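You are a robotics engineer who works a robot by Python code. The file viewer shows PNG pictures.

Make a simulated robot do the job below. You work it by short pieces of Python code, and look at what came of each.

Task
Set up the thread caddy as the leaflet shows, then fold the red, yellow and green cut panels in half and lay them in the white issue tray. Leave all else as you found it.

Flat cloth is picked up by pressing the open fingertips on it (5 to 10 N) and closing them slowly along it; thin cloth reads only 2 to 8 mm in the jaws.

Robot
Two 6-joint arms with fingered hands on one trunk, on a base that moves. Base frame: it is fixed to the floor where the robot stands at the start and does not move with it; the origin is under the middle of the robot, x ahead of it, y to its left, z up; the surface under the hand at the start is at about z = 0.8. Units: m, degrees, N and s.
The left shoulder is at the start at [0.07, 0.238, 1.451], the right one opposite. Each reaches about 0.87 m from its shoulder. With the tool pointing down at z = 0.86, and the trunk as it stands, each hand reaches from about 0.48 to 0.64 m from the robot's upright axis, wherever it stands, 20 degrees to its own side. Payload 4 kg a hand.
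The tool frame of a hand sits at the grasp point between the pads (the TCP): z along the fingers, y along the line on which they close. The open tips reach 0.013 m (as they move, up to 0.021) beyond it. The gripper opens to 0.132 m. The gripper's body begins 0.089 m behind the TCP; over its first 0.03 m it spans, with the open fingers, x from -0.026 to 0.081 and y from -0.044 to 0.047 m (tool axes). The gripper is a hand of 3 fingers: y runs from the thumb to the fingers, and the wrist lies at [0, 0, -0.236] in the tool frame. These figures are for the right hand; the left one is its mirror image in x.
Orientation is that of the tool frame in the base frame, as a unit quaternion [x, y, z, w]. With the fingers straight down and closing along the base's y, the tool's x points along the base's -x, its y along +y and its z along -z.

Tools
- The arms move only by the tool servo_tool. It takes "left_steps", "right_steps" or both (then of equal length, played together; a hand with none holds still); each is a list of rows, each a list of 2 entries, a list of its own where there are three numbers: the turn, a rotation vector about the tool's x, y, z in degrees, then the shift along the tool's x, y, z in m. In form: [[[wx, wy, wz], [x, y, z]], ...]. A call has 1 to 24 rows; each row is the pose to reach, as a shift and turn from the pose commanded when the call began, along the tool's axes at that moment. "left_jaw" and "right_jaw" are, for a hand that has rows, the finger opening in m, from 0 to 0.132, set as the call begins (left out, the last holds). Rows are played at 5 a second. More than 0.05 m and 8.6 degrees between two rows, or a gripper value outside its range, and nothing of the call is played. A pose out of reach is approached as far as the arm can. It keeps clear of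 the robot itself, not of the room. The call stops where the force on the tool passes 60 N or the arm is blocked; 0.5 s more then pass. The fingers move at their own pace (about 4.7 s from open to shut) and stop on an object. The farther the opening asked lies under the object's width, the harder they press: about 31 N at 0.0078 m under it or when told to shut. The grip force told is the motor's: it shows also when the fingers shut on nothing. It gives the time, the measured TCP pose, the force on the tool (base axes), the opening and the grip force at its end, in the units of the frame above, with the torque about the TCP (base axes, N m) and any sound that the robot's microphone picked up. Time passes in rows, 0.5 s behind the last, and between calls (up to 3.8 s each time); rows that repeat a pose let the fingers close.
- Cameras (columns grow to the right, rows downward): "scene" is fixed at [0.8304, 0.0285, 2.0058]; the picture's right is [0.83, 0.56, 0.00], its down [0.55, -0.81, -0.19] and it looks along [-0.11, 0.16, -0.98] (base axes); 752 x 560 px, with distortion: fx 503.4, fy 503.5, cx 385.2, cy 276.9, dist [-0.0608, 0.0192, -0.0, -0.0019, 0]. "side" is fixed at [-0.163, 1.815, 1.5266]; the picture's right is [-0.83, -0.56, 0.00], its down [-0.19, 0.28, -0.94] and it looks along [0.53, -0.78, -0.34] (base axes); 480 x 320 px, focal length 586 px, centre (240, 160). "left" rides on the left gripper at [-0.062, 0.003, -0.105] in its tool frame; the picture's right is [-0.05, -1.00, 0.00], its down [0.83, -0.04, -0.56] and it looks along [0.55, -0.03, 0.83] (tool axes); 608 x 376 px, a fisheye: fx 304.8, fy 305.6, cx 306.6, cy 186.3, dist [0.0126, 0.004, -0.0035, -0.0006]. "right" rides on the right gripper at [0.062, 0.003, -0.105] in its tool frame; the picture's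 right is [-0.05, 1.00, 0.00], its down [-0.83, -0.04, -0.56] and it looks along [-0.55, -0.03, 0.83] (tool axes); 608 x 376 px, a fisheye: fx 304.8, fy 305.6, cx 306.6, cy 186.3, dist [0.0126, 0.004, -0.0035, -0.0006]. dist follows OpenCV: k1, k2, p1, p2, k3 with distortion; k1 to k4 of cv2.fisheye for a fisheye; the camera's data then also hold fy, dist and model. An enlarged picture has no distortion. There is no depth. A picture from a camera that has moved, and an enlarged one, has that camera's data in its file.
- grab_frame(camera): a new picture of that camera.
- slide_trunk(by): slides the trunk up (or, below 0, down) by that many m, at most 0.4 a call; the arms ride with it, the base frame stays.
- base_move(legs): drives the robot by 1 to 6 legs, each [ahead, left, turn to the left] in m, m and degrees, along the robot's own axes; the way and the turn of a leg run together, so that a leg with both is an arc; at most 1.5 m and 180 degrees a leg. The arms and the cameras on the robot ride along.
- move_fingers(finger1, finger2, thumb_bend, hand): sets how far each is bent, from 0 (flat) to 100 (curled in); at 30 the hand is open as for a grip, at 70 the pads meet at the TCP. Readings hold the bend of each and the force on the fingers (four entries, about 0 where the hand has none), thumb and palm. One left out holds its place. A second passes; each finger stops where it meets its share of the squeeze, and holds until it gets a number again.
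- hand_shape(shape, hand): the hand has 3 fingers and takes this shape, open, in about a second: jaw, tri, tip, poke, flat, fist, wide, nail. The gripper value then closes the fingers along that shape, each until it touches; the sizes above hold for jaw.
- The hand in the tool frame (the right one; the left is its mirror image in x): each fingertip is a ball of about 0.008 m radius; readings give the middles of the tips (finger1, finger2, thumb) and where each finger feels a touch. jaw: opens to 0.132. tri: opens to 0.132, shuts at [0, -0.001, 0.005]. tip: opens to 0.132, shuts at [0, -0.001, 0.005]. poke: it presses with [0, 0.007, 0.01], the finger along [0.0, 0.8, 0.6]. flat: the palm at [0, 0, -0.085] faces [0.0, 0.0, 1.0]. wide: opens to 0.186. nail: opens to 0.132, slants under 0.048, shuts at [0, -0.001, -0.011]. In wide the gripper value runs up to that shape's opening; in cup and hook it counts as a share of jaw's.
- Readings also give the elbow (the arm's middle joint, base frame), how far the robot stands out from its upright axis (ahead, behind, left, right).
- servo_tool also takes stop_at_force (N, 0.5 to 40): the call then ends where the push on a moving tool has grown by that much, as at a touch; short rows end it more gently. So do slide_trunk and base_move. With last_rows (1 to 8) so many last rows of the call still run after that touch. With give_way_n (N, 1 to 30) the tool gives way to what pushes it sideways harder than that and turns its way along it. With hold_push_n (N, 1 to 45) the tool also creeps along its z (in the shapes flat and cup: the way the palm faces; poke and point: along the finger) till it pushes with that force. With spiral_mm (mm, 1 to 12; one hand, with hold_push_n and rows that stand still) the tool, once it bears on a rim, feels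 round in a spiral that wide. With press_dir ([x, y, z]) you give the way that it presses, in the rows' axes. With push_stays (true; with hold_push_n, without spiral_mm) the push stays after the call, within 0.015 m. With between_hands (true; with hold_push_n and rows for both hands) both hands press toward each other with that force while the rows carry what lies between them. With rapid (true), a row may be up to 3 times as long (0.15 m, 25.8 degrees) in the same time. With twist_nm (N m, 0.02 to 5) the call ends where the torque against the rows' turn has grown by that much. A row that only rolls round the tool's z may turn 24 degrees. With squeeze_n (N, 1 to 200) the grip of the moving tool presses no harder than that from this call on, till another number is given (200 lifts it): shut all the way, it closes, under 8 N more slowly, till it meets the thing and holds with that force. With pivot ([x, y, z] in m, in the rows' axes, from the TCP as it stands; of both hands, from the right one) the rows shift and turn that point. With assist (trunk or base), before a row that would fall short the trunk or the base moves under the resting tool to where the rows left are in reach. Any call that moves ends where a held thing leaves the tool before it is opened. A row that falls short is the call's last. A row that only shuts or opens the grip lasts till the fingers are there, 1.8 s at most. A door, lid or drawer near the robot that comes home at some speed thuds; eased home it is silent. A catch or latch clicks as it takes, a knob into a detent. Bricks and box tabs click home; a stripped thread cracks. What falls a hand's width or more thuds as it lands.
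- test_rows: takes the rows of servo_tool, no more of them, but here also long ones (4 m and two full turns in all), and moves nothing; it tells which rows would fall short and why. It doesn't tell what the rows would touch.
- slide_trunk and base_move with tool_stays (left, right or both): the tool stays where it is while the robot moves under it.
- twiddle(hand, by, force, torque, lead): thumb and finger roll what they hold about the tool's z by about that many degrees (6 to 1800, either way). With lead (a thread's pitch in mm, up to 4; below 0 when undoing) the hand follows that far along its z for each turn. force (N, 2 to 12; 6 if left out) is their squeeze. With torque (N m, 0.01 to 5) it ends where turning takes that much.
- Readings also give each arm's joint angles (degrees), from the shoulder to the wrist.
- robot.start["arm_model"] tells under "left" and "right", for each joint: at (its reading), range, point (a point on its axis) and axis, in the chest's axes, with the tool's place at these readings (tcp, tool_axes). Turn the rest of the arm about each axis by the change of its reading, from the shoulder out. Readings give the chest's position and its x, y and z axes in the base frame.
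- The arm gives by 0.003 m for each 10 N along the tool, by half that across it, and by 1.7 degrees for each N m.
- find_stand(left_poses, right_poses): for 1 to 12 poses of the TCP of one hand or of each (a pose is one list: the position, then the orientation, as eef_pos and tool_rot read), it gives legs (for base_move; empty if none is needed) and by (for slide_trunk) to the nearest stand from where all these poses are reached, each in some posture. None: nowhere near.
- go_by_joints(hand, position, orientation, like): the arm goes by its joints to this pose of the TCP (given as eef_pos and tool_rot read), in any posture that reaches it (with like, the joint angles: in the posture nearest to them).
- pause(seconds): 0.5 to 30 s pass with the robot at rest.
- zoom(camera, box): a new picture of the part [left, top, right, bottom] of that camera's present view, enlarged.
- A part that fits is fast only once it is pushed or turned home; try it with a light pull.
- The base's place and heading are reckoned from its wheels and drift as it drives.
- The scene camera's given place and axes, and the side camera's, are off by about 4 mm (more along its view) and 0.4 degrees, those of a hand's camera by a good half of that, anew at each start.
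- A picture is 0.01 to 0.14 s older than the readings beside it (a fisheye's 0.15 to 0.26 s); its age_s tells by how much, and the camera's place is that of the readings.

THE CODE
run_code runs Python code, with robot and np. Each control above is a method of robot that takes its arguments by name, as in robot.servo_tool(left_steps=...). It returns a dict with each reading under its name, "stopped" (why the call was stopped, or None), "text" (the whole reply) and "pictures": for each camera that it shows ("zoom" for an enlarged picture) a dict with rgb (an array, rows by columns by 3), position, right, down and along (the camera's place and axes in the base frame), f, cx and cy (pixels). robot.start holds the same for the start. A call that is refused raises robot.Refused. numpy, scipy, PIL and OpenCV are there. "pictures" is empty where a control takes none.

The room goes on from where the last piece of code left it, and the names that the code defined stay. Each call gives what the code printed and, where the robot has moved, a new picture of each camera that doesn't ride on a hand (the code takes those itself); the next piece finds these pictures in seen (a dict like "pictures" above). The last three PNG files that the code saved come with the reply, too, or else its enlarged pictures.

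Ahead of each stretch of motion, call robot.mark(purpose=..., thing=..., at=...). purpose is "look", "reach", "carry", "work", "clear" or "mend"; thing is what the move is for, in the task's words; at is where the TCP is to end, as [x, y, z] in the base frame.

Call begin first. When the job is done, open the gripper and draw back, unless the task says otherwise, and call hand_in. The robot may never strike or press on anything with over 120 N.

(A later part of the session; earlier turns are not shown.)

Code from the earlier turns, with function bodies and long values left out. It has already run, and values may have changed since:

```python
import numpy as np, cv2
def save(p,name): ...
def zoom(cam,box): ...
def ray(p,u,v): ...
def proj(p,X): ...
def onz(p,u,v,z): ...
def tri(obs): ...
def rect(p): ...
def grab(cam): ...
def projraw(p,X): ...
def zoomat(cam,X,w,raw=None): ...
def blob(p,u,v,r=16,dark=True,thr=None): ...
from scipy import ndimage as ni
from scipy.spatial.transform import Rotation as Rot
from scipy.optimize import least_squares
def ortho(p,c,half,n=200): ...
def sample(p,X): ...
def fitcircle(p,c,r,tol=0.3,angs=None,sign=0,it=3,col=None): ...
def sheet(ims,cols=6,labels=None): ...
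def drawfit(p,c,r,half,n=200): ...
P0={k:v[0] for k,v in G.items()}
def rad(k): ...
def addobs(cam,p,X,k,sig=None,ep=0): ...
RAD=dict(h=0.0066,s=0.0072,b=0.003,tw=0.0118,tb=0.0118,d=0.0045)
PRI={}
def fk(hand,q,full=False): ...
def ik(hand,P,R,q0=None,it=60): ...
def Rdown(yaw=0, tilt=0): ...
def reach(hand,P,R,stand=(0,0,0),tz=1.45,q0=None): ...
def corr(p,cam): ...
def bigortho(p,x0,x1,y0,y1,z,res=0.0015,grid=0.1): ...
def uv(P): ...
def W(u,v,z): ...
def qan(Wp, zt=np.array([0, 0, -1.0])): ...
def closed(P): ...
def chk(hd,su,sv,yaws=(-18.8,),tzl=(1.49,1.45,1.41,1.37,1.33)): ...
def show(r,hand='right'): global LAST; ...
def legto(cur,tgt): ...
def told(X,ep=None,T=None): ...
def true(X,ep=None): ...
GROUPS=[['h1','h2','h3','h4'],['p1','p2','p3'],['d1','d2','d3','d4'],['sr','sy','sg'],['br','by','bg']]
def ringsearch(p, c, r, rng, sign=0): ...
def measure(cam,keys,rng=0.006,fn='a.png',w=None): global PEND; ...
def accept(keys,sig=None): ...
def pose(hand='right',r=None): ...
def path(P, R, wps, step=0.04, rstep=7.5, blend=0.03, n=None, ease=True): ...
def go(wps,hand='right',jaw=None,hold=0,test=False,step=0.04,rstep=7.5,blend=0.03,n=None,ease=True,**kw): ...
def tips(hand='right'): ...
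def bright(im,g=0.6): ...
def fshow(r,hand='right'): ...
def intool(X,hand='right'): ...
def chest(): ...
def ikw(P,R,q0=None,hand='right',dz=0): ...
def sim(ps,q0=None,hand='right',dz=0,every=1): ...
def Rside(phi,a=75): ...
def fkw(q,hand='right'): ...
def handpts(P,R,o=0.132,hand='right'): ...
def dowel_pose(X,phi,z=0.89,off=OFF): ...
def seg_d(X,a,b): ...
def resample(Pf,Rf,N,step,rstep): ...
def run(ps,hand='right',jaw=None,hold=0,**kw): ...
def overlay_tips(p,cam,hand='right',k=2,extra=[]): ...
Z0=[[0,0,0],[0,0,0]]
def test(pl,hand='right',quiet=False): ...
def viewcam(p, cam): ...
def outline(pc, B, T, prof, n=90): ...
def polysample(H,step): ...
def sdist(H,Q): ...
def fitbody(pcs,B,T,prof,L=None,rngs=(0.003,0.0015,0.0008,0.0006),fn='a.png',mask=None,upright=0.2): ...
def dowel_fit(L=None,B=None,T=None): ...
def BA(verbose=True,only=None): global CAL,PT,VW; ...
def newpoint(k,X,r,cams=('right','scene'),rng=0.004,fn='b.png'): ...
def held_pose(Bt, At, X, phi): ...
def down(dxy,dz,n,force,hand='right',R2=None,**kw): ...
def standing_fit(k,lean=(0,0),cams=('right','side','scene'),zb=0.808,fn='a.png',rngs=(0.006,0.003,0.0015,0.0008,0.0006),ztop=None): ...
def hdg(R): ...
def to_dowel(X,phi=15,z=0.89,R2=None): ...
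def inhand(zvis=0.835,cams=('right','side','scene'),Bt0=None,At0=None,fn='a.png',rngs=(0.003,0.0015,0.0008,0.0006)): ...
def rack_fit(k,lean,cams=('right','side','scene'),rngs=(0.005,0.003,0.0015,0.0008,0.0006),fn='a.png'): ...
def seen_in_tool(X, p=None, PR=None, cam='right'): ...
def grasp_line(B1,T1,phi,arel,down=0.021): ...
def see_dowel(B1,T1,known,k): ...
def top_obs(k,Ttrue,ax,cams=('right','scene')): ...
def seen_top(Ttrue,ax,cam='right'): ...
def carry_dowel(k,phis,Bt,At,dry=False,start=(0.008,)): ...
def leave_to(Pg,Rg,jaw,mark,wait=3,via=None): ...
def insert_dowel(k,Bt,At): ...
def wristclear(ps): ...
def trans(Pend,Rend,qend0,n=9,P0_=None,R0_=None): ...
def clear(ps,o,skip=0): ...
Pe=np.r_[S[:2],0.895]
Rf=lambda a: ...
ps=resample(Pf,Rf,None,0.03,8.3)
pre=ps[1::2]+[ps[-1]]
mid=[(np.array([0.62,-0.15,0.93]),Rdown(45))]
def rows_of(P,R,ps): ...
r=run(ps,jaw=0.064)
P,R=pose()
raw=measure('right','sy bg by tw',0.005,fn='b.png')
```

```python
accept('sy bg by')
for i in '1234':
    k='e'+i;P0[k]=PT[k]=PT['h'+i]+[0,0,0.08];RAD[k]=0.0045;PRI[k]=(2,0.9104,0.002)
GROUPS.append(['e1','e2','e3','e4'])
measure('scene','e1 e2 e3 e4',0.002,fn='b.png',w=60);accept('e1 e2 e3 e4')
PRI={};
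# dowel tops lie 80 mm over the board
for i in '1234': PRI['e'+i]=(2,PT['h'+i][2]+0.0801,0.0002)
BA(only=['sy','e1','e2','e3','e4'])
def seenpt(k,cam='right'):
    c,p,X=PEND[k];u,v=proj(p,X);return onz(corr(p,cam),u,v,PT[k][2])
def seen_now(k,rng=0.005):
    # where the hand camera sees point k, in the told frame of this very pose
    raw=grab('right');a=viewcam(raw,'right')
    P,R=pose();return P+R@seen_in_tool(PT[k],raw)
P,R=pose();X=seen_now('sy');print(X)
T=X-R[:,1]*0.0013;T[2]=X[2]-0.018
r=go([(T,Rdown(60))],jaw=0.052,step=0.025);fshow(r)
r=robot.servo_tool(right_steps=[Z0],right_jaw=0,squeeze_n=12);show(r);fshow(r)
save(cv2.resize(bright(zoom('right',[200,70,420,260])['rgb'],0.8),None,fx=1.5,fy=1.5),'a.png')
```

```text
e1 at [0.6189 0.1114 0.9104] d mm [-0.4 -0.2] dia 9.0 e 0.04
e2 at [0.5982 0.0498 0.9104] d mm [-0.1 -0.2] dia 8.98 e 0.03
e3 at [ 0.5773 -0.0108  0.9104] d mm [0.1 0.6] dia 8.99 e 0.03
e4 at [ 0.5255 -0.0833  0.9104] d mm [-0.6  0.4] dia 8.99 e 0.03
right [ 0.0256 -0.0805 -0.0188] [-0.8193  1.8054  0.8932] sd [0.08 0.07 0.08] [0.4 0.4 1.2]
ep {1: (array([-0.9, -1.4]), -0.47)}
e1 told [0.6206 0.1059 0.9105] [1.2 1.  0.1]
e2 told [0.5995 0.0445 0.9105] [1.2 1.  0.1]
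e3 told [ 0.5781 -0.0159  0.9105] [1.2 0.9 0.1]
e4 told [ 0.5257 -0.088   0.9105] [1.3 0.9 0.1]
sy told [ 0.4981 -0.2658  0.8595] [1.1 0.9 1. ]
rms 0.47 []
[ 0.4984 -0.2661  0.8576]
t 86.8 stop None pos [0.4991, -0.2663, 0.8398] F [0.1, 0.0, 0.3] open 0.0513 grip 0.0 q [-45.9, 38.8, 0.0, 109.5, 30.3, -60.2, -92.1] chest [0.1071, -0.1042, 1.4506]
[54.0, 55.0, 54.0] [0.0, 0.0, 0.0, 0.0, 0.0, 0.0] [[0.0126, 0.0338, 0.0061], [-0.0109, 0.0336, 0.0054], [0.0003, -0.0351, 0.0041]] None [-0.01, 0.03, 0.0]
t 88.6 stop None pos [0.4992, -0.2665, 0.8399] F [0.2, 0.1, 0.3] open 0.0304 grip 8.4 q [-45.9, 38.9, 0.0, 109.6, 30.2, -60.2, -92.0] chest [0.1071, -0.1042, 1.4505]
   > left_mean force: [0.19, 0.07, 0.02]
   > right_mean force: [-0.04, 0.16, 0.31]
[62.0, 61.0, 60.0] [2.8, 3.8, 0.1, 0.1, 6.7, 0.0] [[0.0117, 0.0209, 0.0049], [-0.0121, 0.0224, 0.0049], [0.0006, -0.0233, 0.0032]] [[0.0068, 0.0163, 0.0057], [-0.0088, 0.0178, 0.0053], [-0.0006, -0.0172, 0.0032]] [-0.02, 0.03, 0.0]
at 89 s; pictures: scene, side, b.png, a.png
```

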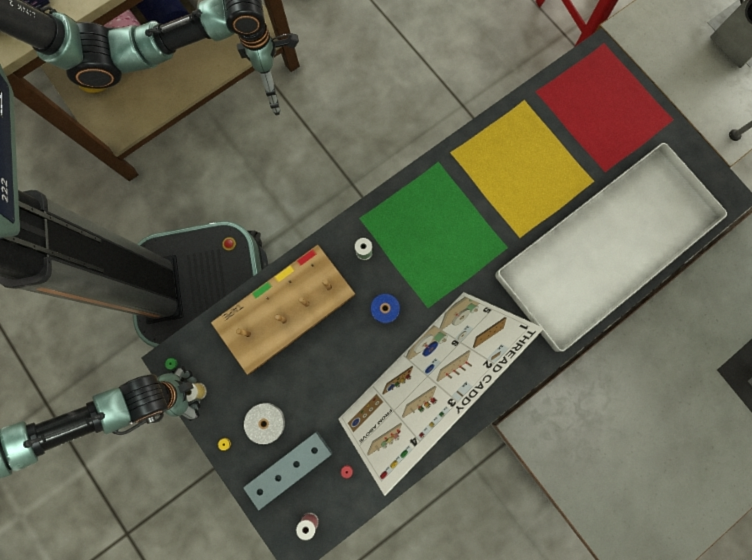

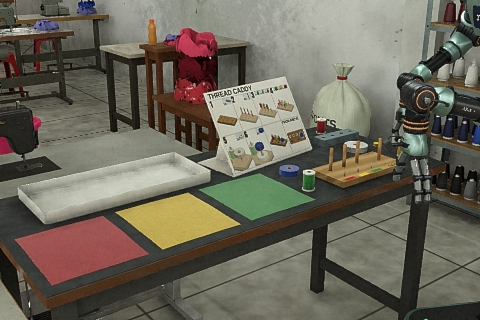

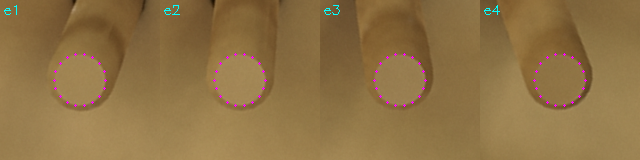

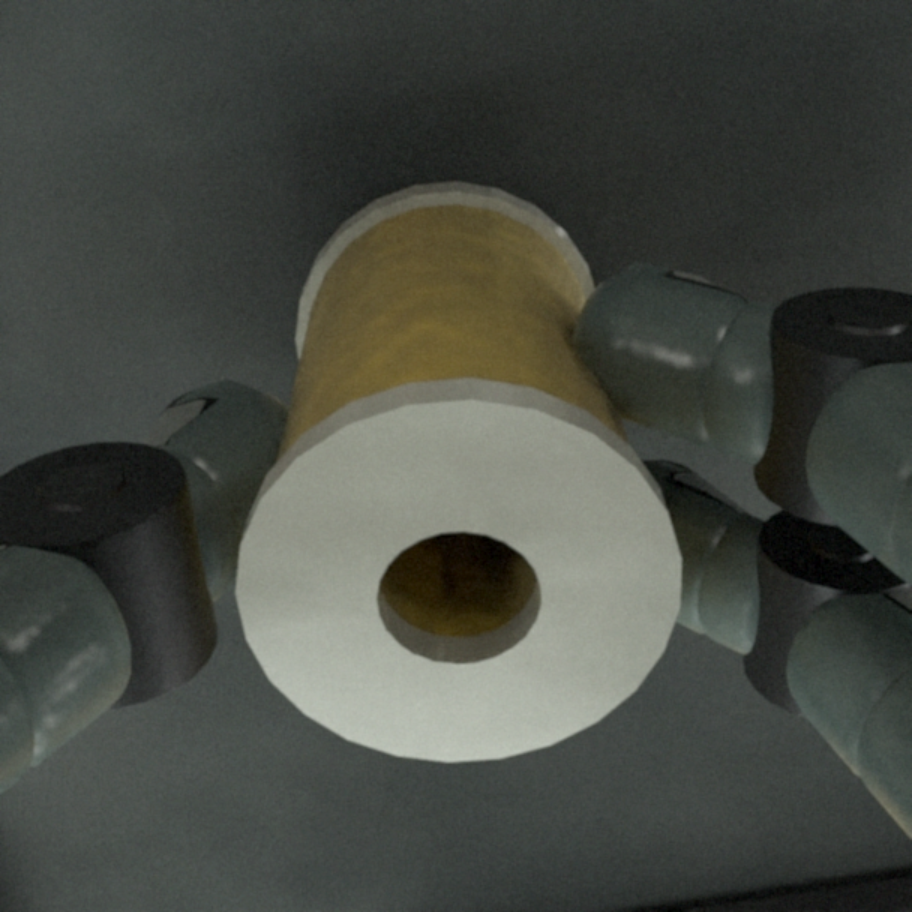

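```python
def fitmulti(pcs,B,T,profs,L,rngs=(0.003,0.0015,0.0008,0.0006),fn='a.png',extra=[],lean_sig=None,thr=0.12,mask=None):
    x=np.r_[B,T].astype(float);x00=x.copy()
    def hulls(pc,x): return [outline(pc,x[:3],x[3:],pr) for pr in profs]
    def border(pc,x,step):
        Hs=hulls(pc,x);A=[];Nn=[]
        for i,H in enumerate(Hs):
            pts,N=polysample(H,step);ok=np.ones(len(pts),bool)
            for j,H2 in enumerate(Hs):
                if j!=i: ok&=sdist(H2,pts)>0.5
            A.append(pts[ok]);Nn.append(N[ok])
        return np.vstack(A),np.vstack(Nn)
    for rg in rngs:
        E=[]
        for pc in pcs:
            sc=pc['f']/((x[:3]/2+x[3:]/2-pc['position'])@pc['along'])
            pts,N=border(pc,x,sc*max(0.0006,profs[0][0][2]/16));t=np.linspace(-rg*sc,rg*sc,41)
            Q=pts[:,None]+N[:,None]*t[None,:,None];im=np.sqrt(pc['rgb'].astype(float))
            S=np.stack([ni.map_coordinates(ni.gaussian_filter(im[...,k],0.8),[Q[...,1],Q[...,0]],order=1,mode='nearest') for k in range(3)],-1)
            Gd=np.linalg.norm(ni.gaussian_filter1d(S,1.5,axis=1,order=1),axis=2)/(t[1]-t[0]);k=Gd.argmax(1)
            ok=(k>1)&(k<39)&(Gd.max(1)>thr)&(pts[:,0]>2)&(pts[:,1]>2)&(pts[:,0]<im.shape[1]-2)&(pts[:,1]<im.shape[0]-2)
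            if mask: ok&=mask(pc,pts)
            E.append((Q[np.arange(len(k)),k][ok],sc))
        def f(x):
            r=[np.min([sdist(H,q) for H in hulls(pc,x)],0)/sc/0.00015 for pc,(q,sc) in zip(pcs,E) if len(q)]
            r.append((x-x00)/0.004)
            r.append(np.ones(12)*(np.linalg.norm(x[3:]-x[:3])-L)/0.0001)
            if lean_sig: r.append(np.tile(((x[3:5]-x[:2])-(x00[3:5]-x00[:2]))/L/lean_sig,4)/2)
            return np.concatenate(r)
        s=least_squares(f,x,loss='cauchy',f_scale=max(1,rg/0.0008),x_scale=0.001,diff_step=1e-5,max_nfev=25);x=s.x
    ims=[]
    for pc,(q,sc) in zip(pcs,E):
        pts,_=border(pc,x,6);im=bright(pc['rgb'],0.8).copy()
        for u,v in pts: cv2.circle(im,(int(round(u)),int(round(v))),0,(0,255,255),-1)
        for X in extra:
            u,v=proj(pc,X);cv2.drawMarker(im,(int(round(u)),int(round(v))),(255,0,255),0,6)
        c=(pts.min(0)+pts.max(0))/2;h=max((pts.max(0)-pts.min(0)).max()*0.75,60)
        ims.append(cv2.warpAffine(im,np.float32([[250/h,0,250-c[0]*250/h],[0,250/h,250-c[1]*250/h]]),(500,500),flags=cv2.INTER_CUBIC))
        print('inliers',(np.abs(np.min([sdist(H,q) for H in hulls(pc,x)],0))/sc<0.0003).sum() if len(q) else 0,'of',len(q),end='; ')
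    save(np.hstack(ims),fn);print();return x[:3],x[3:]
SPOOL=[[(0,0,.0199),(0,.003,.0199)],[(1,-.003,.0199),(1,0,.0199)],[(0,.003,.0184),(1,-.003,.0184)]]
def held_fit(profs,L,Bt0,At0,cams=('right','side'),tgt=None,w=None,**kw):
    P,R=pose();B=true(P+R@Bt0);T=true(P+R@(Bt0+At0));M=(B+T)/2
    pcs=[viewcam(zoomat(c,told(M) if c=='right' else M,(w or {'right':260,'side':56,'scene':70})[c]),c) for c in cams]
    B,T=fitmulti(pcs,B,T,profs,L,extra=[PT[tgt]] if tgt else [],**kw)
    ax=T-B;Bt=intool(told(B));At=intool(told(T))-Bt
    print('B',told(B),'lean',np.degrees(ax[:2]/ax[2]),'Bt',Bt,'At',At)
    if tgt: print('underside - target mm',(B-PT[tgt])*1000)
    return Bt,At,B,T
Bt,At,B,T=held_fit(SPOOL,0.06,np.array([0,0.001,0.0405]),np.array([0,0,-0.06]),cams=('right',),fn='b.png')
def held_down(Bt,At,X,yaw):
    # top-down pose with the held thing's axis upright and its point Bt at X
    R0=Rdown(yaw);a=R0@At/np.linalg.norm(At);R=Rot.align_vectors([[0,0,1]],[a])[0].as_matrix()@R0
    return np.array(X)-R@Bt,R
P,R=pose();Ph,Rh=held_down(Bt,np.array([0,0,-1.]),told(PT['e2'])+[0,0,0.008],71)
wps=[(P+[0.004,0.002,0.04],R),(np.array([0.585,-0.16,0.968]),None),(Ph+[0,-0.04,0.012],Rh),(Ph,Rh)]
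ps=path(P,R,wps,0.04,7,blend=0.03);t=test(ps);print(len(ps),t);print(np.round([p_+r_@Bt for p_,r_ in ps],3))
if 'every row' in t:
    robot.mark(purpose='carry',thing='yellow spool',at=list(Ph-[0,0,0.088]))
    r=run(ps);fshow(r);print('err',(pose()[0]-Ph)*1000)
    raw=measure('right','e1 e3 e4 sg tb',0.003,fn='c.png')
    Bt,At,B,T=held_fit(SPOOL,0.06,Bt,At,tgt='e2')
```

```text
inliers 135 of 145; 
B [ 0.4997 -0.2667  0.801 ] lean [-0.4875  0.3976] Bt [-0.0001 -0.0006  0.0389] At [-0.0002  0.0008 -0.06  ]
12 every row is in reach
[[ 0.502 -0.266  0.819]
 [ 0.513 -0.253  0.851]
 [ 0.532 -0.229  0.871]
 [ 0.551 -0.205  0.892]
 [ 0.57  -0.18   0.912]
 [ 0.585 -0.151  0.927]
 [ 0.589 -0.114  0.929]
 [ 0.593 -0.077  0.93 ]
 [ 0.596 -0.041  0.93 ]
 [ 0.599 -0.004  0.93 ]
 [ 0.599  0.032  0.922]
 [ 0.599  0.045  0.919]]
t 91.5 stop None pos [0.6009, 0.0449, 0.9567] F [0.2, 0.1, -0.5] open 0.0296 grip 11.7 q [8.2, 0.0, 0.0, 97.5, -0.1, -105.5, -116.3] chest [0.1076, -0.1025, 1.4506]
[63.0, 62.0, 61.0] [4.2, 5.5, 0.1, 0.1, 9.6, 0.0] [[0.0117, 0.0209, 0.0049], [-0.0124, 0.0218, 0.0052], [-0.0001, -0.0227, 0.0041]] [[0.007, 0.0175, 0.006], [-0.0087, 0.0179, 0.005], [0.0003, -0.0171, 0.0039]] [-0.01, 0.03, -0.01]
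err [ 2.0047  0.2846 -0.7301]
e1 at [0.6203 0.1086 0.9105] d mm [-0.4  2.8] dia 9.21 e 0.19
e3 at [ 0.5795 -0.0153  0.9105] d mm [1.4 0.6] dia 8.92 e 0.02
e4 out of view
sg at [0.6406 0.2291 0.8595] d mm [2.  0.7] dia 14.71 e 0.03
tb at [0.7553 0.1419 0.8194] d mm [-3.3  2.7] dia 23.94 e 0.49
inliers 83 of 146; inliers 92 of 162; 
B [0.5998 0.0462 0.9161] lean [ 1.1192 -1.1096] Bt [-0.0008  0.0016  0.0406] At [ 0.0007 -0.0017 -0.061 ]
underside - target mm [0.3454 1.6918 5.5449]
at 91 s; pictures: scene, side, b.png, c.png, a.png
```

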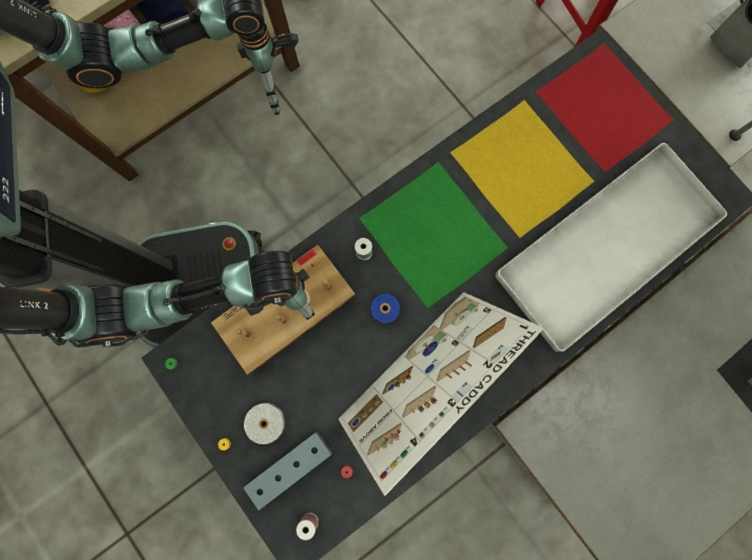

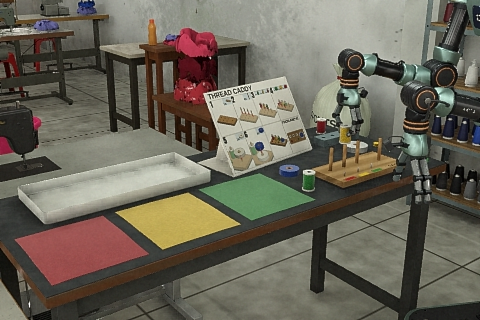

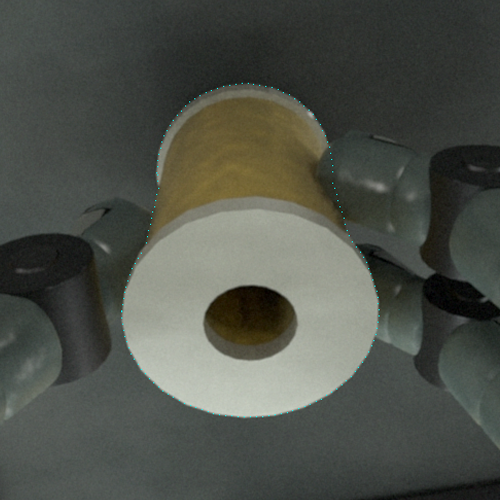

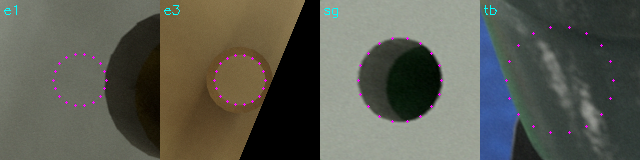

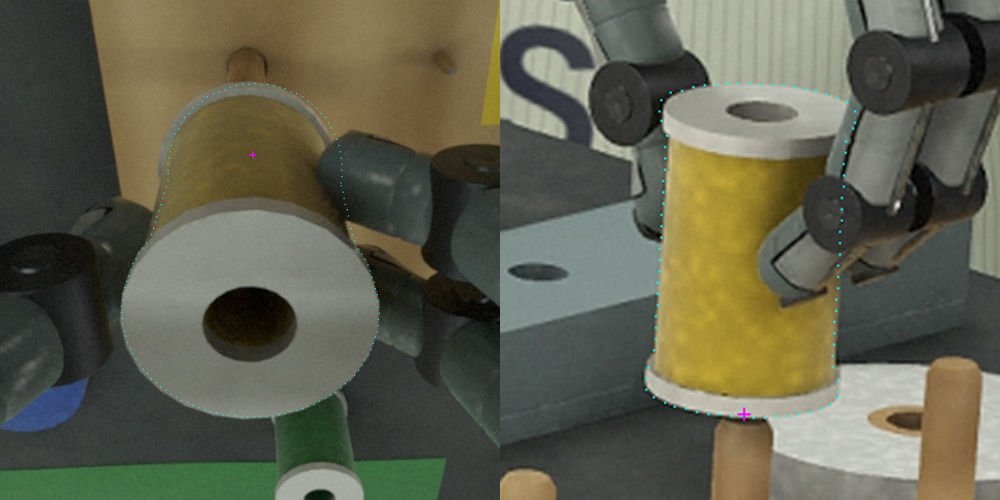

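```python
accept('e3 sg');BA(verbose=False)
Bt,At,B,T=held_fit(SPOOL,0.06,np.array([0,-0.0005,0.039]),np.array([0,0.0008,-0.06]),tgt='e2',fn='b.png')
d=PT['e2']-B
if np.linalg.norm(d[:2])<0.002:
    robot.mark(purpose='work',thing='yellow spool',at=list(pose()[0]-[0,0,B[2]-0.8304]))
    r=down(d[:2],B[2]-0.8304+0.003,18,4)
    save(zoomat('side',PT['h2']+[0,0,0.04],80),'a.png')
```

```text
inliers 106 of 148; inliers 129 of 161; 
B [0.6007 0.0446 0.9162] lean [-0.1307  1.6186] Bt [0.0004 0.0002 0.0405] At [-0.0016  0.0005 -0.0601]
underside - target mm [ 0.7122 -0.1511  5.7068]
t 95.6 stop None pos [0.5997, 0.0453, 0.8693] F [0.5, -0.3, 2.4] open 0.0296 grip 11.8 q [7.4, -0.1, 0.0, 82.5, -0.1, -89.7, -116.3] chest [0.107, -0.1027, 1.4506]
[63.0, 62.0, 61.0] [4.4, 5.5, 0.1, 0.1, 10.2, 0.0] [[0.0117, 0.0209, 0.0049], [-0.0124, 0.0218, 0.0052], [-0.0001, -0.0227, 0.0041]] [[0.0072, 0.0157, 0.0049], [-0.0079, 0.0176, 0.0046], [-0.0001, -0.0174, 0.004]] [0.02, 0.03, 0.01]
went [ -1.2   0.4 -87.4]
at 96 s; pictures: scene, side, b.png, a.png
```

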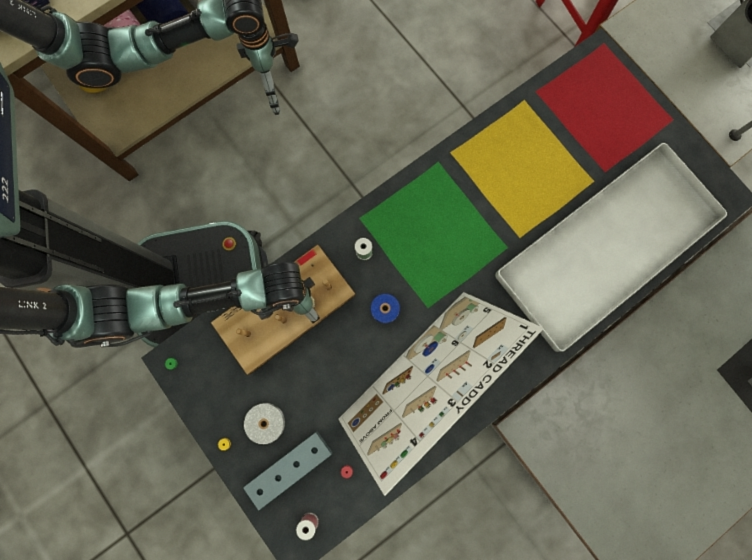

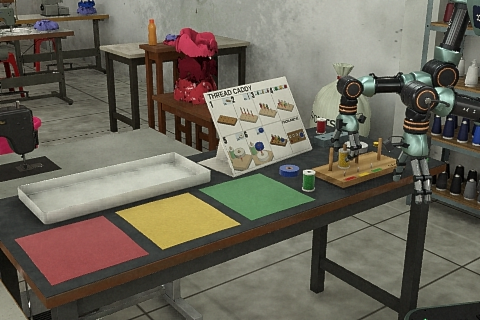

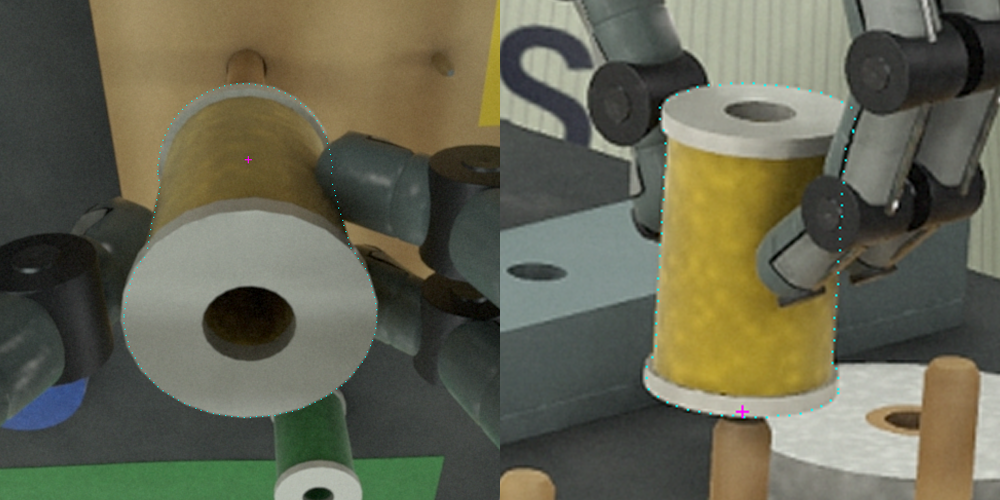

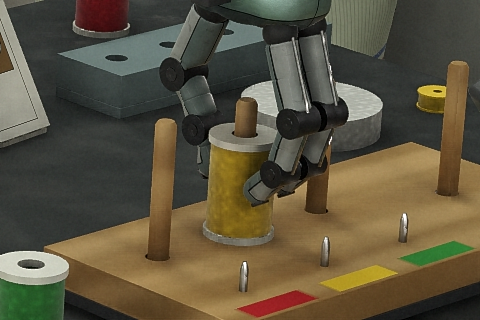

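```python
def release(jaw,thing):
    robot.mark(purpose='clear',thing=thing,at=list(pose()[0]+[0,0,0.07]))
    r=robot.servo_tool(right_steps=[Z0],right_jaw=jaw);show(r);return r
def trunk(by):
    r=robot.slide_trunk(by=by);show(r);return r
P,R=pose();S=told(PT['sg']);Pe=np.r_[S[:2],0.985];Re=Rdown(71)
ps=path(P,R,[(P+[0,0,0.085],R),(Pe,Re)],0.04,7,blend=0.025);t=test(ps);print(len(ps),t,clear(ps,0.06));sim(ps,every=3)
if 'every row' in t:
    release(0.05,'yellow spool')
    robot.mark(purpose='reach',thing='green spool',at=[S[0],S[1],0.841])
    r=run(ps,jaw=0.062);r=trunk(-0.10)
    raw=measure('right','sg',0.005,fn='b.png');save(cv2.resize(bright(raw['rgb'],0.8),None,fx=2,fy=2),'c.png')
    print(intool(seenpt('sg')))
```

```text
8 every row is in reach [(0.044, 0.874), (0.044, 0.913), (0.049, 0.942), (0.051, 0.949), (0.052, 0.955), (0.072, 0.961), (0.103, 0.968), (0.115, 0.97)]
0 [0.6   0.045 0.889] [   8.   -0.   86.   -0.  -93. -116.] m 22 
3 [0.612 0.102 0.964] [  17.   -5.   86.   -5. -103. -116.] m 12 
6 [0.636 0.215 0.983] [  39.  -11.   55.   -8.  -94. -111.] m 12 
7 [0.639 0.229 0.985] [  42.  -11.   50.   -8.  -92. -110.] m 12 
t 96.7 stop None pos [0.5995, 0.0451, 0.8682] F [0.1, 0.0, 0.2] open 0.0502 grip 0.0 q [7.4, -0.1, 0.0, 82.4, -0.1, -89.6, -116.3] chest [0.1074, -0.1024, 1.4505]
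   > left_mean force: [0.23, 0.12, 0.07]
   > right_mean force: [0.03, -0.21, 1.22]
t 98.9 stop None pos [0.6389, 0.2289, 0.984] F [0.1, 0.1, 0.1] open 0.0619 grip 0.1 q [41.2, -11.2, 0.0, 51.6, -8.5, -93.4, -109.9] chest [0.1077, -0.102, 1.4506]
t 100.7 stop None pos [0.6382, 0.2291, 0.8848] F [0.1, -0.1, 0.0] open 0.0619 grip 0.1 q [41.1, -11.3, 0.0, 51.8, -8.6, -93.5, -109.9] chest [0.1075, -0.1018, 1.3509]
sg at [0.6386 0.228  0.8594] d mm [-0.7 -0.5] dia 14.92 e 0.02
[ 0.0008 -0.0007  0.0254]
at 101 s; pictures: scene, side, b.png, c.png
```

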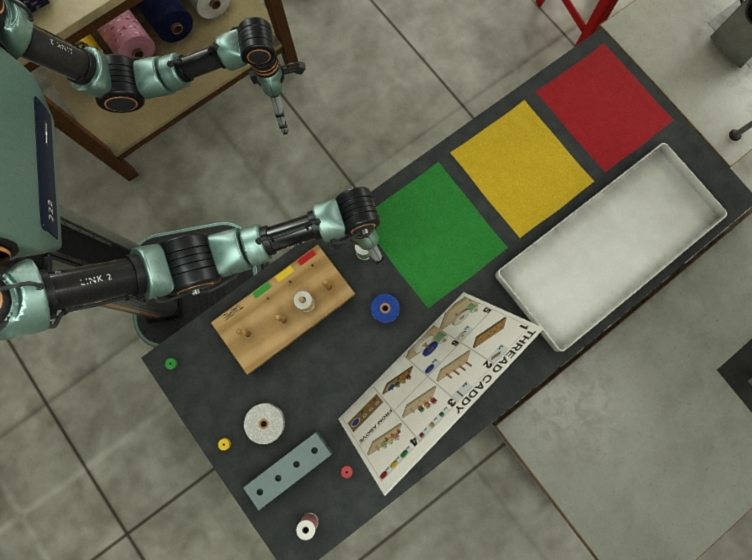

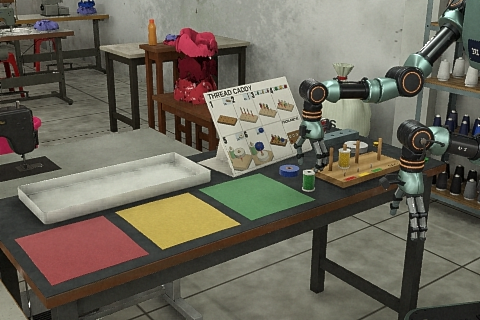

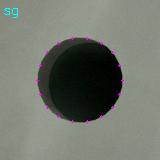

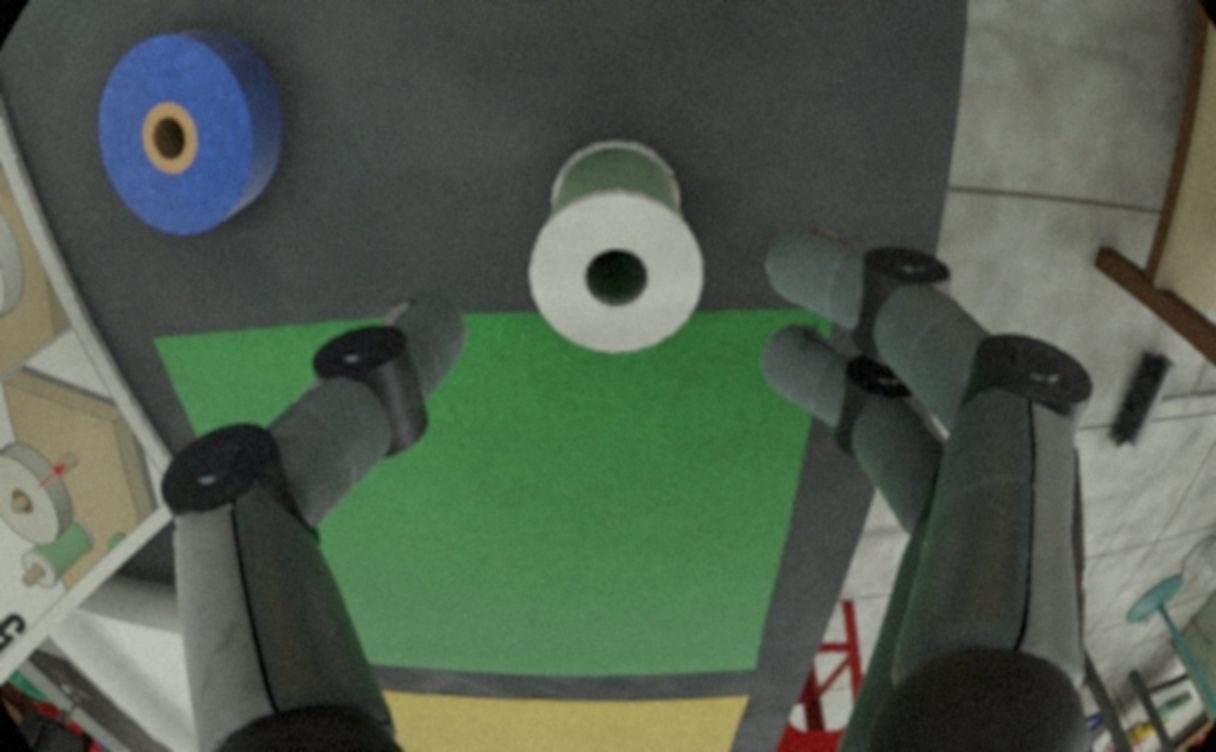

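```python
def pick_round(X,z,yaw,jaw,sq,yoff=0.001,step=0.025):
    P,R=pose();Rg=Rdown(yaw);T=np.r_[X[:2],z]-Rg[:,1]*yoff
    ps=path(P,R,[(T,Rg)],step);t=test(ps)
    if 'every row' not in t: print(t);return
    r=run(ps,jaw=jaw);r=robot.servo_tool(right_steps=[Z0],right_jaw=0,squeeze_n=sq);show(r);fshow(r);return r
def held_ok(r,lo,hi):
    ff=r['right_finger forces'];return lo<r['right_opening']<hi and ff[4]>2 and ff[0]>0.7 and ff[1]>0.7
r=pick_round(seenpt('sg'),0.841,71,0.052,12,yoff=0)
if r and held_ok(r,0.026,0.036):
    Bt,At,B,T=held_fit(SPOOL,0.06,np.array([0,0,0.04]),np.array([0,0,-0.06]),cams=('right',),fn='b.png')
    Ph,Rh=held_down(Bt,np.array([0,0,-1.]),told(PT['e3'])+[0,0,0.008],71)
    robot.mark(purpose='carry',thing='green spool',at=list(Ph-[0,0,0.088]))
    trunk(0.10);P,R=pose()
    wps=[(P+[0,-0.055,0.03],R),(Ph+[0.012,0.035,0.013],Rh),(Ph,Rh)]
    ps=path(P,R,wps,0.04,7,blend=0.025);t=test(ps);print(len(ps),t);print(np.round([p_+r_@Bt for p_,r_ in ps],3))
    if 'every row' in t:
        r=run(ps);fshow(r);print('err',(pose()[0]-Ph)*1000)
        RAD.update(p1=0.001,p2=0.001,p3=0.001)
        raw=measure('right','e4 e1 tb',0.004,fn='c.png')
        Bt,At,B,T=held_fit(SPOOL,0.06,Bt,At,tgt='e3')
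```

```text
t 101.9 stop None pos [0.6392, 0.2277, 0.84] F [0.1, 0.1, 0.0] open 0.0521 grip 0.2 q [42.5, -10.4, 0.0, 41.3, -7.7, -84.4, -109.0] chest [0.1076, -0.1017, 1.3509]
t 104.2 stop None pos [0.6391, 0.2278, 0.8398] F [0.0, 0.1, -0.1] open 0.0266 grip 12.1 q [42.5, -10.4, 0.0, 41.3, -7.7, -84.4, -109.0] chest [0.1078, -0.1016, 1.3509]
   > left_mean force: [0.32, 0.13, -0.03]
   > right_mean force: [0.12, 0.02, 0.12]
[63.0, 62.0, 62.0] [5.8, 6.0, 0.0, 0.1, 11.5, 0.0] [[0.0121, 0.0198, 0.0054], [-0.012, 0.0218, 0.0054], [-0.0005, -0.0229, 0.0042]] [[0.008, 0.015, 0.0051], [-0.0096, 0.0165, 0.0052], [-0.0009, -0.0171, 0.003]] [-0.01, 0.0, 0.0]
inliers 138 of 145; 
B [0.6394 0.2273 0.801 ] lean [-0.4026  1.1517] Bt [ 0.0001 -0.0005  0.0388] At [-0.0006  0.0009 -0.06  ]
t 106.0 stop None pos [0.6393, 0.2273, 0.94] F [-0.1, -0.1, -0.3] open 0.0266 grip 11.9 q [42.2, -10.4, 0.0, 42.1, -7.7, -84.8, -109.1] chest [0.1081, -0.1012, 1.4501]
8 every row is in reach
[[ 0.64   0.21   0.91 ]
 [ 0.638  0.176  0.927]
 [ 0.629  0.14   0.931]
 [ 0.618  0.104  0.931]
 [ 0.606  0.067  0.931]
 [ 0.594  0.031  0.931]
 [ 0.583 -0.004  0.923]
 [ 0.579 -0.016  0.919]]
t 108.1 stop None pos [0.5792, -0.0158, 0.9564] F [-0.1, 0.3, -0.5] open 0.027 grip 11.9 q [-2.3, 6.7, 0.0, 109.2, 7.0, -106.3, -114.5] chest [0.1075, -0.1028, 1.4501]
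[63.0, 62.0, 61.0] [5.4, 6.5, 0.0, 0.1, 11.8, 0.0] [[0.0121, 0.0198, 0.0054], [-0.012, 0.0218, 0.0054], [-0.0005, -0.0229, 0.0042]] [[0.0075, 0.0152, 0.006], [-0.0097, 0.0156, 0.0052], [-0.0014, -0.0172, 0.0044]] [-0.04, -0.01, 0.0]
err [ 0.9682 -0.516  -0.9432]
e4 out of view
e1 at [0.6203 0.1011 0.9105] d mm [-0.9 -4.9] dia 8.85 e 0.03
tb at [0.7576 0.1357 0.8192] d mm [-1.6 -3.6] dia 23.84 e 0.04
inliers 71 of 144; inliers 103 of 163; 
B [ 0.5787 -0.014   0.916 ] lean [ 0.2783 -1.4782] Bt [-0.0012  0.0012  0.0404] At [ 0.0009 -0.001  -0.0609]
underside - target mm [-0.0256  1.5268  5.4836]
at 108 s; pictures: scene, side, b.png, c.png, a.png
```

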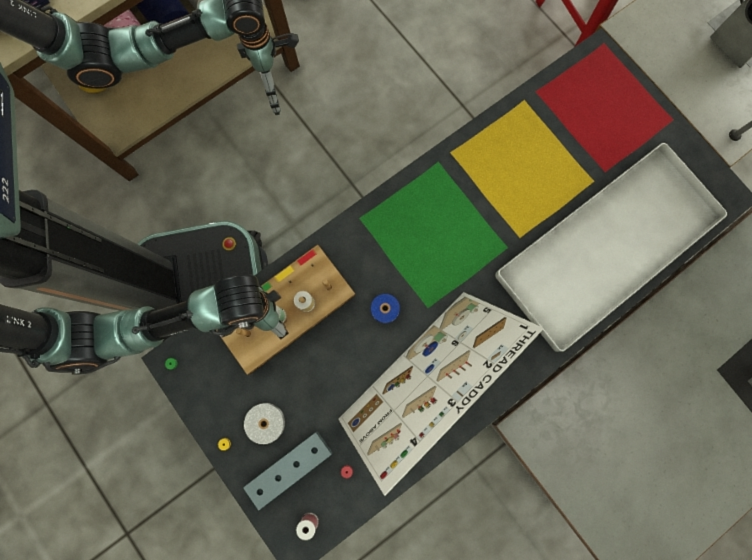

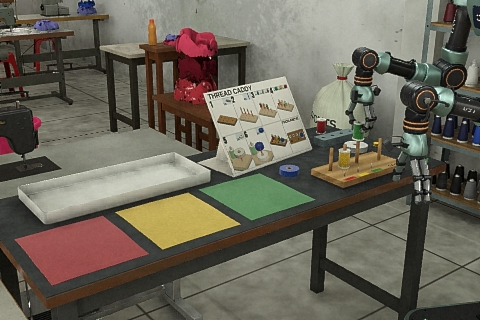

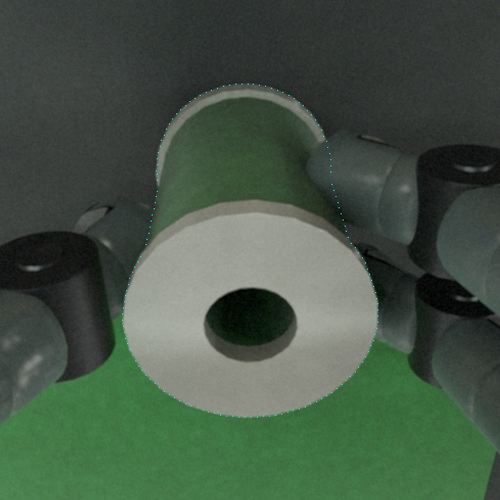

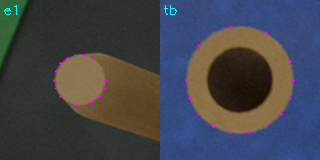

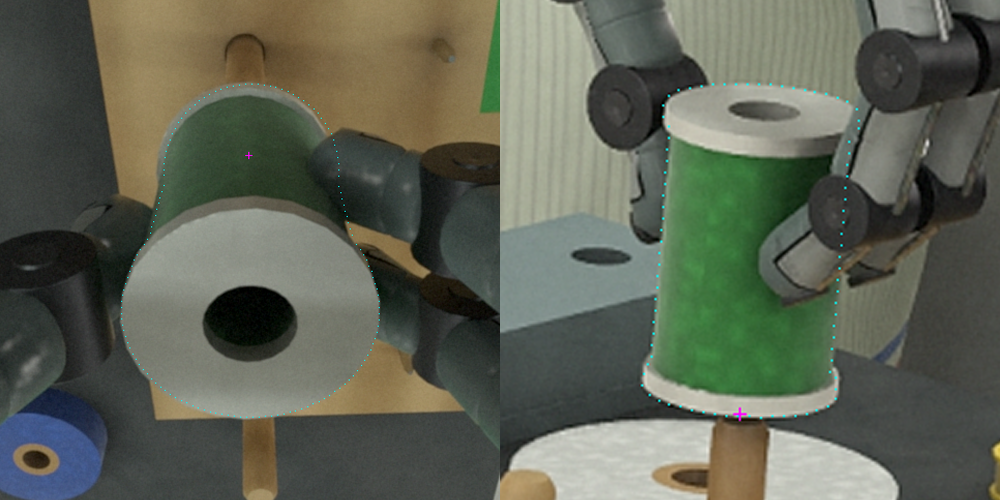

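```python
accept('e1 tb');PRI={k:(2,v[1],0.002) for k,v in PRI.items()};BA(only=['e3','h3','sr','tb','tw','br'])
Bt,At,B,T=held_fit(SPOOL,0.06,np.array([0,-0.0005,0.039]),np.array([0,0.0008,-0.06]),tgt='e3',fn='b.png')
d=PT['e3']-B
if np.linalg.norm(d[:2])<0.002:
    robot.mark(purpose='work',thing='green spool',at=list(pose()[0]-[0,0,B[2]-0.8304]))
    r=down(d[:2]*0.7,B[2]-PT['h3'][2]+0.004,18,4)
    save(zoomat('side',PT['h2']+[0,0,0.04],80),'a.png')
```

```text
right [ 0.0105 -0.0723  0.0035] [-0.6302  1.7579  0.492 ] sd [0.08 0.07 0.08] [0.4 0.4 1. ]
ep {1: (array([-0.5, -1.3]), -0.52)}
br told [ 0.8918 -0.2214  0.8107] [1.3 1.1 0.9]
e3 told [ 0.5783 -0.0161  0.9099] [1.1 0.9 0.8]
h3 told [ 0.5779 -0.0167  0.8293] [1.  0.9 0.9]
sr told [ 0.8829 -0.3599  0.8599] [1.3 1.1 0.8]
tb told [0.7589 0.1388 0.8196] [1.2 1.1 0.9]
tw told [ 0.6731 -0.2365  0.8198] [1.1 0.9 0.9]
rms 0.48 []
inliers 63 of 142; inliers 97 of 165; 
B [ 0.5774 -0.0123  0.9169] lean [ 1.0352 -2.2694] Bt [-0.0024  0.003   0.0395] At [ 0.0015 -0.002  -0.0612]
underside - target mm [-0.9048  3.7456  7.0439]
at 108 s; pictures: b.png
```

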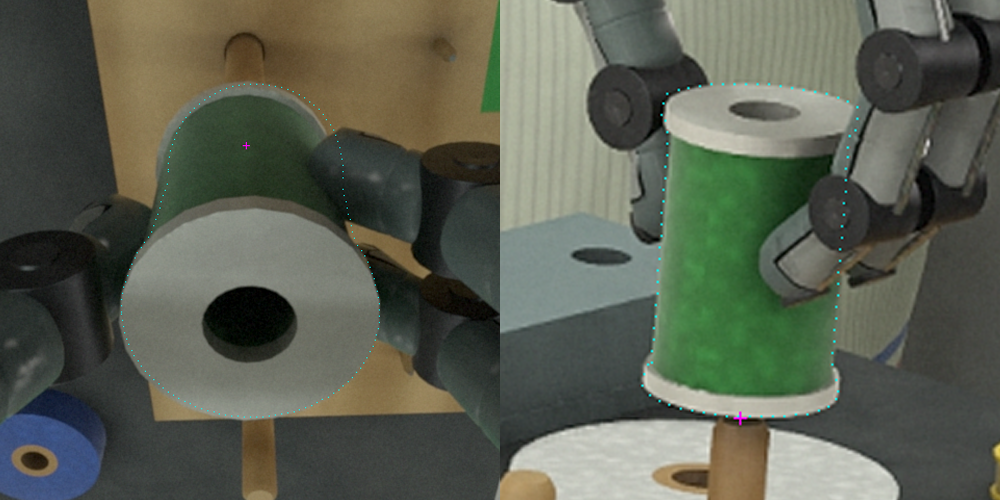

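```python
robot.mark(purpose='work',thing='green spool',at=list(pose()[0]-[0,0,0.087]))
r=down([0,0],0.091,18,4)
save(zoomat('side',PT['h2']+[0,0,0.04],80),'a.png')
```

```text
t 112.5 stop stopped in row 18 (right hand): the force on the tool changed by as much as was asked; the commanded pose now lies on the row's line, as far along as the tool got pos [0.579, -0.0159, 0.869] F [0.5, -0.1, 1.0] open 0.0274 grip 12.5 q [-3.2, 5.1, 0.0, 94.3, 5.1, -90.7, -116.5] chest [0.1074, -0.1027, 1.45]
[63.0, 62.0, 61.0] [5.5, 6.7, 0.0, 0.0, 12.2, 0.1] [[0.0121, 0.0198, 0.0054], [-0.012, 0.0218, 0.0054], [-0.0005, -0.0229, 0.0042]] [[0.0083, 0.0152, 0.0047], [-0.0101, 0.0156, 0.0054], [-0.001, -0.0171, 0.0037]] [-0.01, 0.04, 0.0]
went [ -0.2  -0.1 -87.4]
at 112 s; pictures: scene, side, a.png
```

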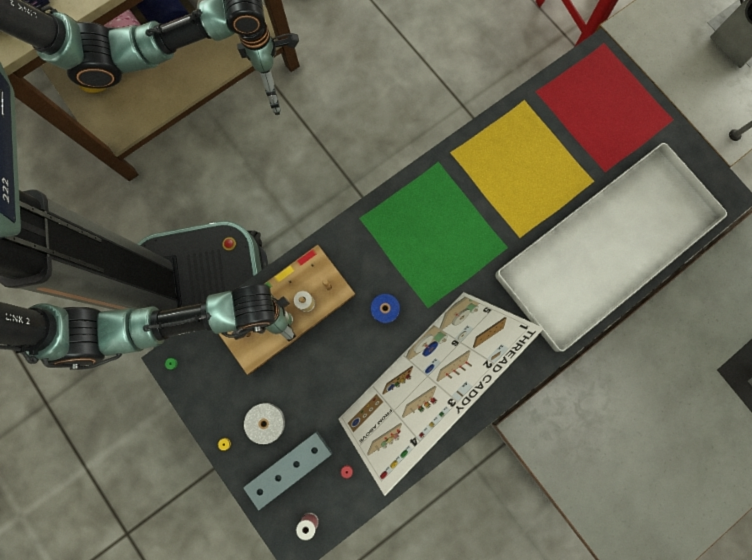

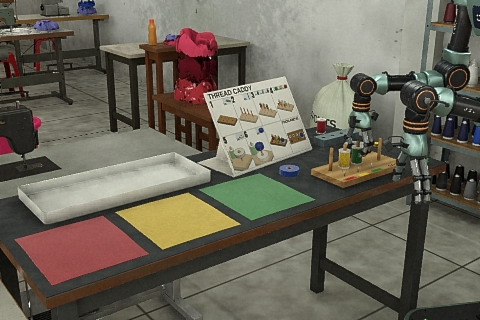

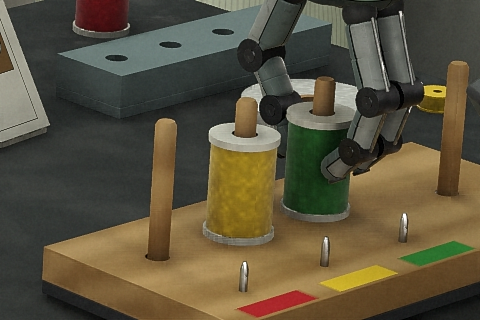

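```python
P,R=pose();S=told(PT['sr']);Pe=np.r_[S[:2],1.015];Re=Rdown(45)
ps=path(P,R,[(P+[0,0,0.085],R),(Pe,Re)],0.045,7,blend=0.025);t=test(ps);print(len(ps),t);sim(ps,every=3)
print(ikw(np.r_[S[:2],0.841],Re,[20,50,0,40,50,-80,-130],dz=-0.13)[0])
if 'every row' in t:
    release(0.05,'green spool')
    robot.mark(purpose='reach',thing='red spool',at=[S[0],S[1],0.841])
    r=run(ps,jaw=0.062);r=trunk(-0.13)
    raw=measure('right','sr br',0.005,fn='b.png');save(cv2.resize(bright(raw['rgb'],0.8),None,fx=2,fy=2),'c.png')
    print(intool(seenpt('sr')))
```

```text
14 every row is in reach
0 [ 0.579 -0.016  0.89 ] [  -3.    5.   98.    5.  -94. -116.] m 21 
3 [ 0.625 -0.068  0.963] [  -3.   23.  108.   23. -103. -106.] m 12 
6 [ 0.708 -0.162  0.98 ] [ -6.  48. 100.  48. -90. -99.] m 25 
9 [ 0.791 -0.255  0.996] [  -6.   62.   82.   63.  -80. -106.] m 35 
12 [ 0.873 -0.349  1.013] [  14.   60.   51.   58.  -83. -125.] m 32 
13 [ 0.883 -0.36   1.015] [  19.   59.   45.   55.  -83. -129.] m 32 
[  25.3556   54.0823    0.       32.9469   48.4652  -77.7825 -134.8836]
t 113.7 stop None pos [0.5788, -0.0161, 0.8686] F [0.1, -0.1, 0.2] open 0.0494 grip 0.1 q [-3.2, 5.1, 0.0, 94.3, 5.1, -90.6, -116.5] chest [0.1073, -0.1027, 1.4501]
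   > left_mean force: [0.1, 0.29, -0.01]
   > right_mean force: [0.26, -0.05, 0.6]
t 117.6 stop None pos [0.8837, -0.3582, 1.0146] F [0.0, 0.1, 0.0] open 0.0608 grip 0.0 q [17.6, 59.8, 0.0, 46.0, 55.9, -83.5, -128.4] chest [0.1086, -0.104, 1.4502]
t 119.7 stop None pos [0.883, -0.3583, 0.8857] F [0.0, 0.1, 0.2] open 0.0608 grip 0.1 q [17.4, 59.9, 0.0, 46.2, 56.1, -83.5, -128.2] chest [0.1083, -0.1042, 1.3207]
sr at [ 0.8837 -0.3591  0.8599] d mm [0.7 0.7] dia 14.97 e 0.02
br at [ 0.8924 -0.2194  0.8107] d mm [0.6 1.9] dia 6.11 e 0.06
[-0.     -0.0011  0.0258]
at 120 s; pictures: scene, side, b.png, c.png
```

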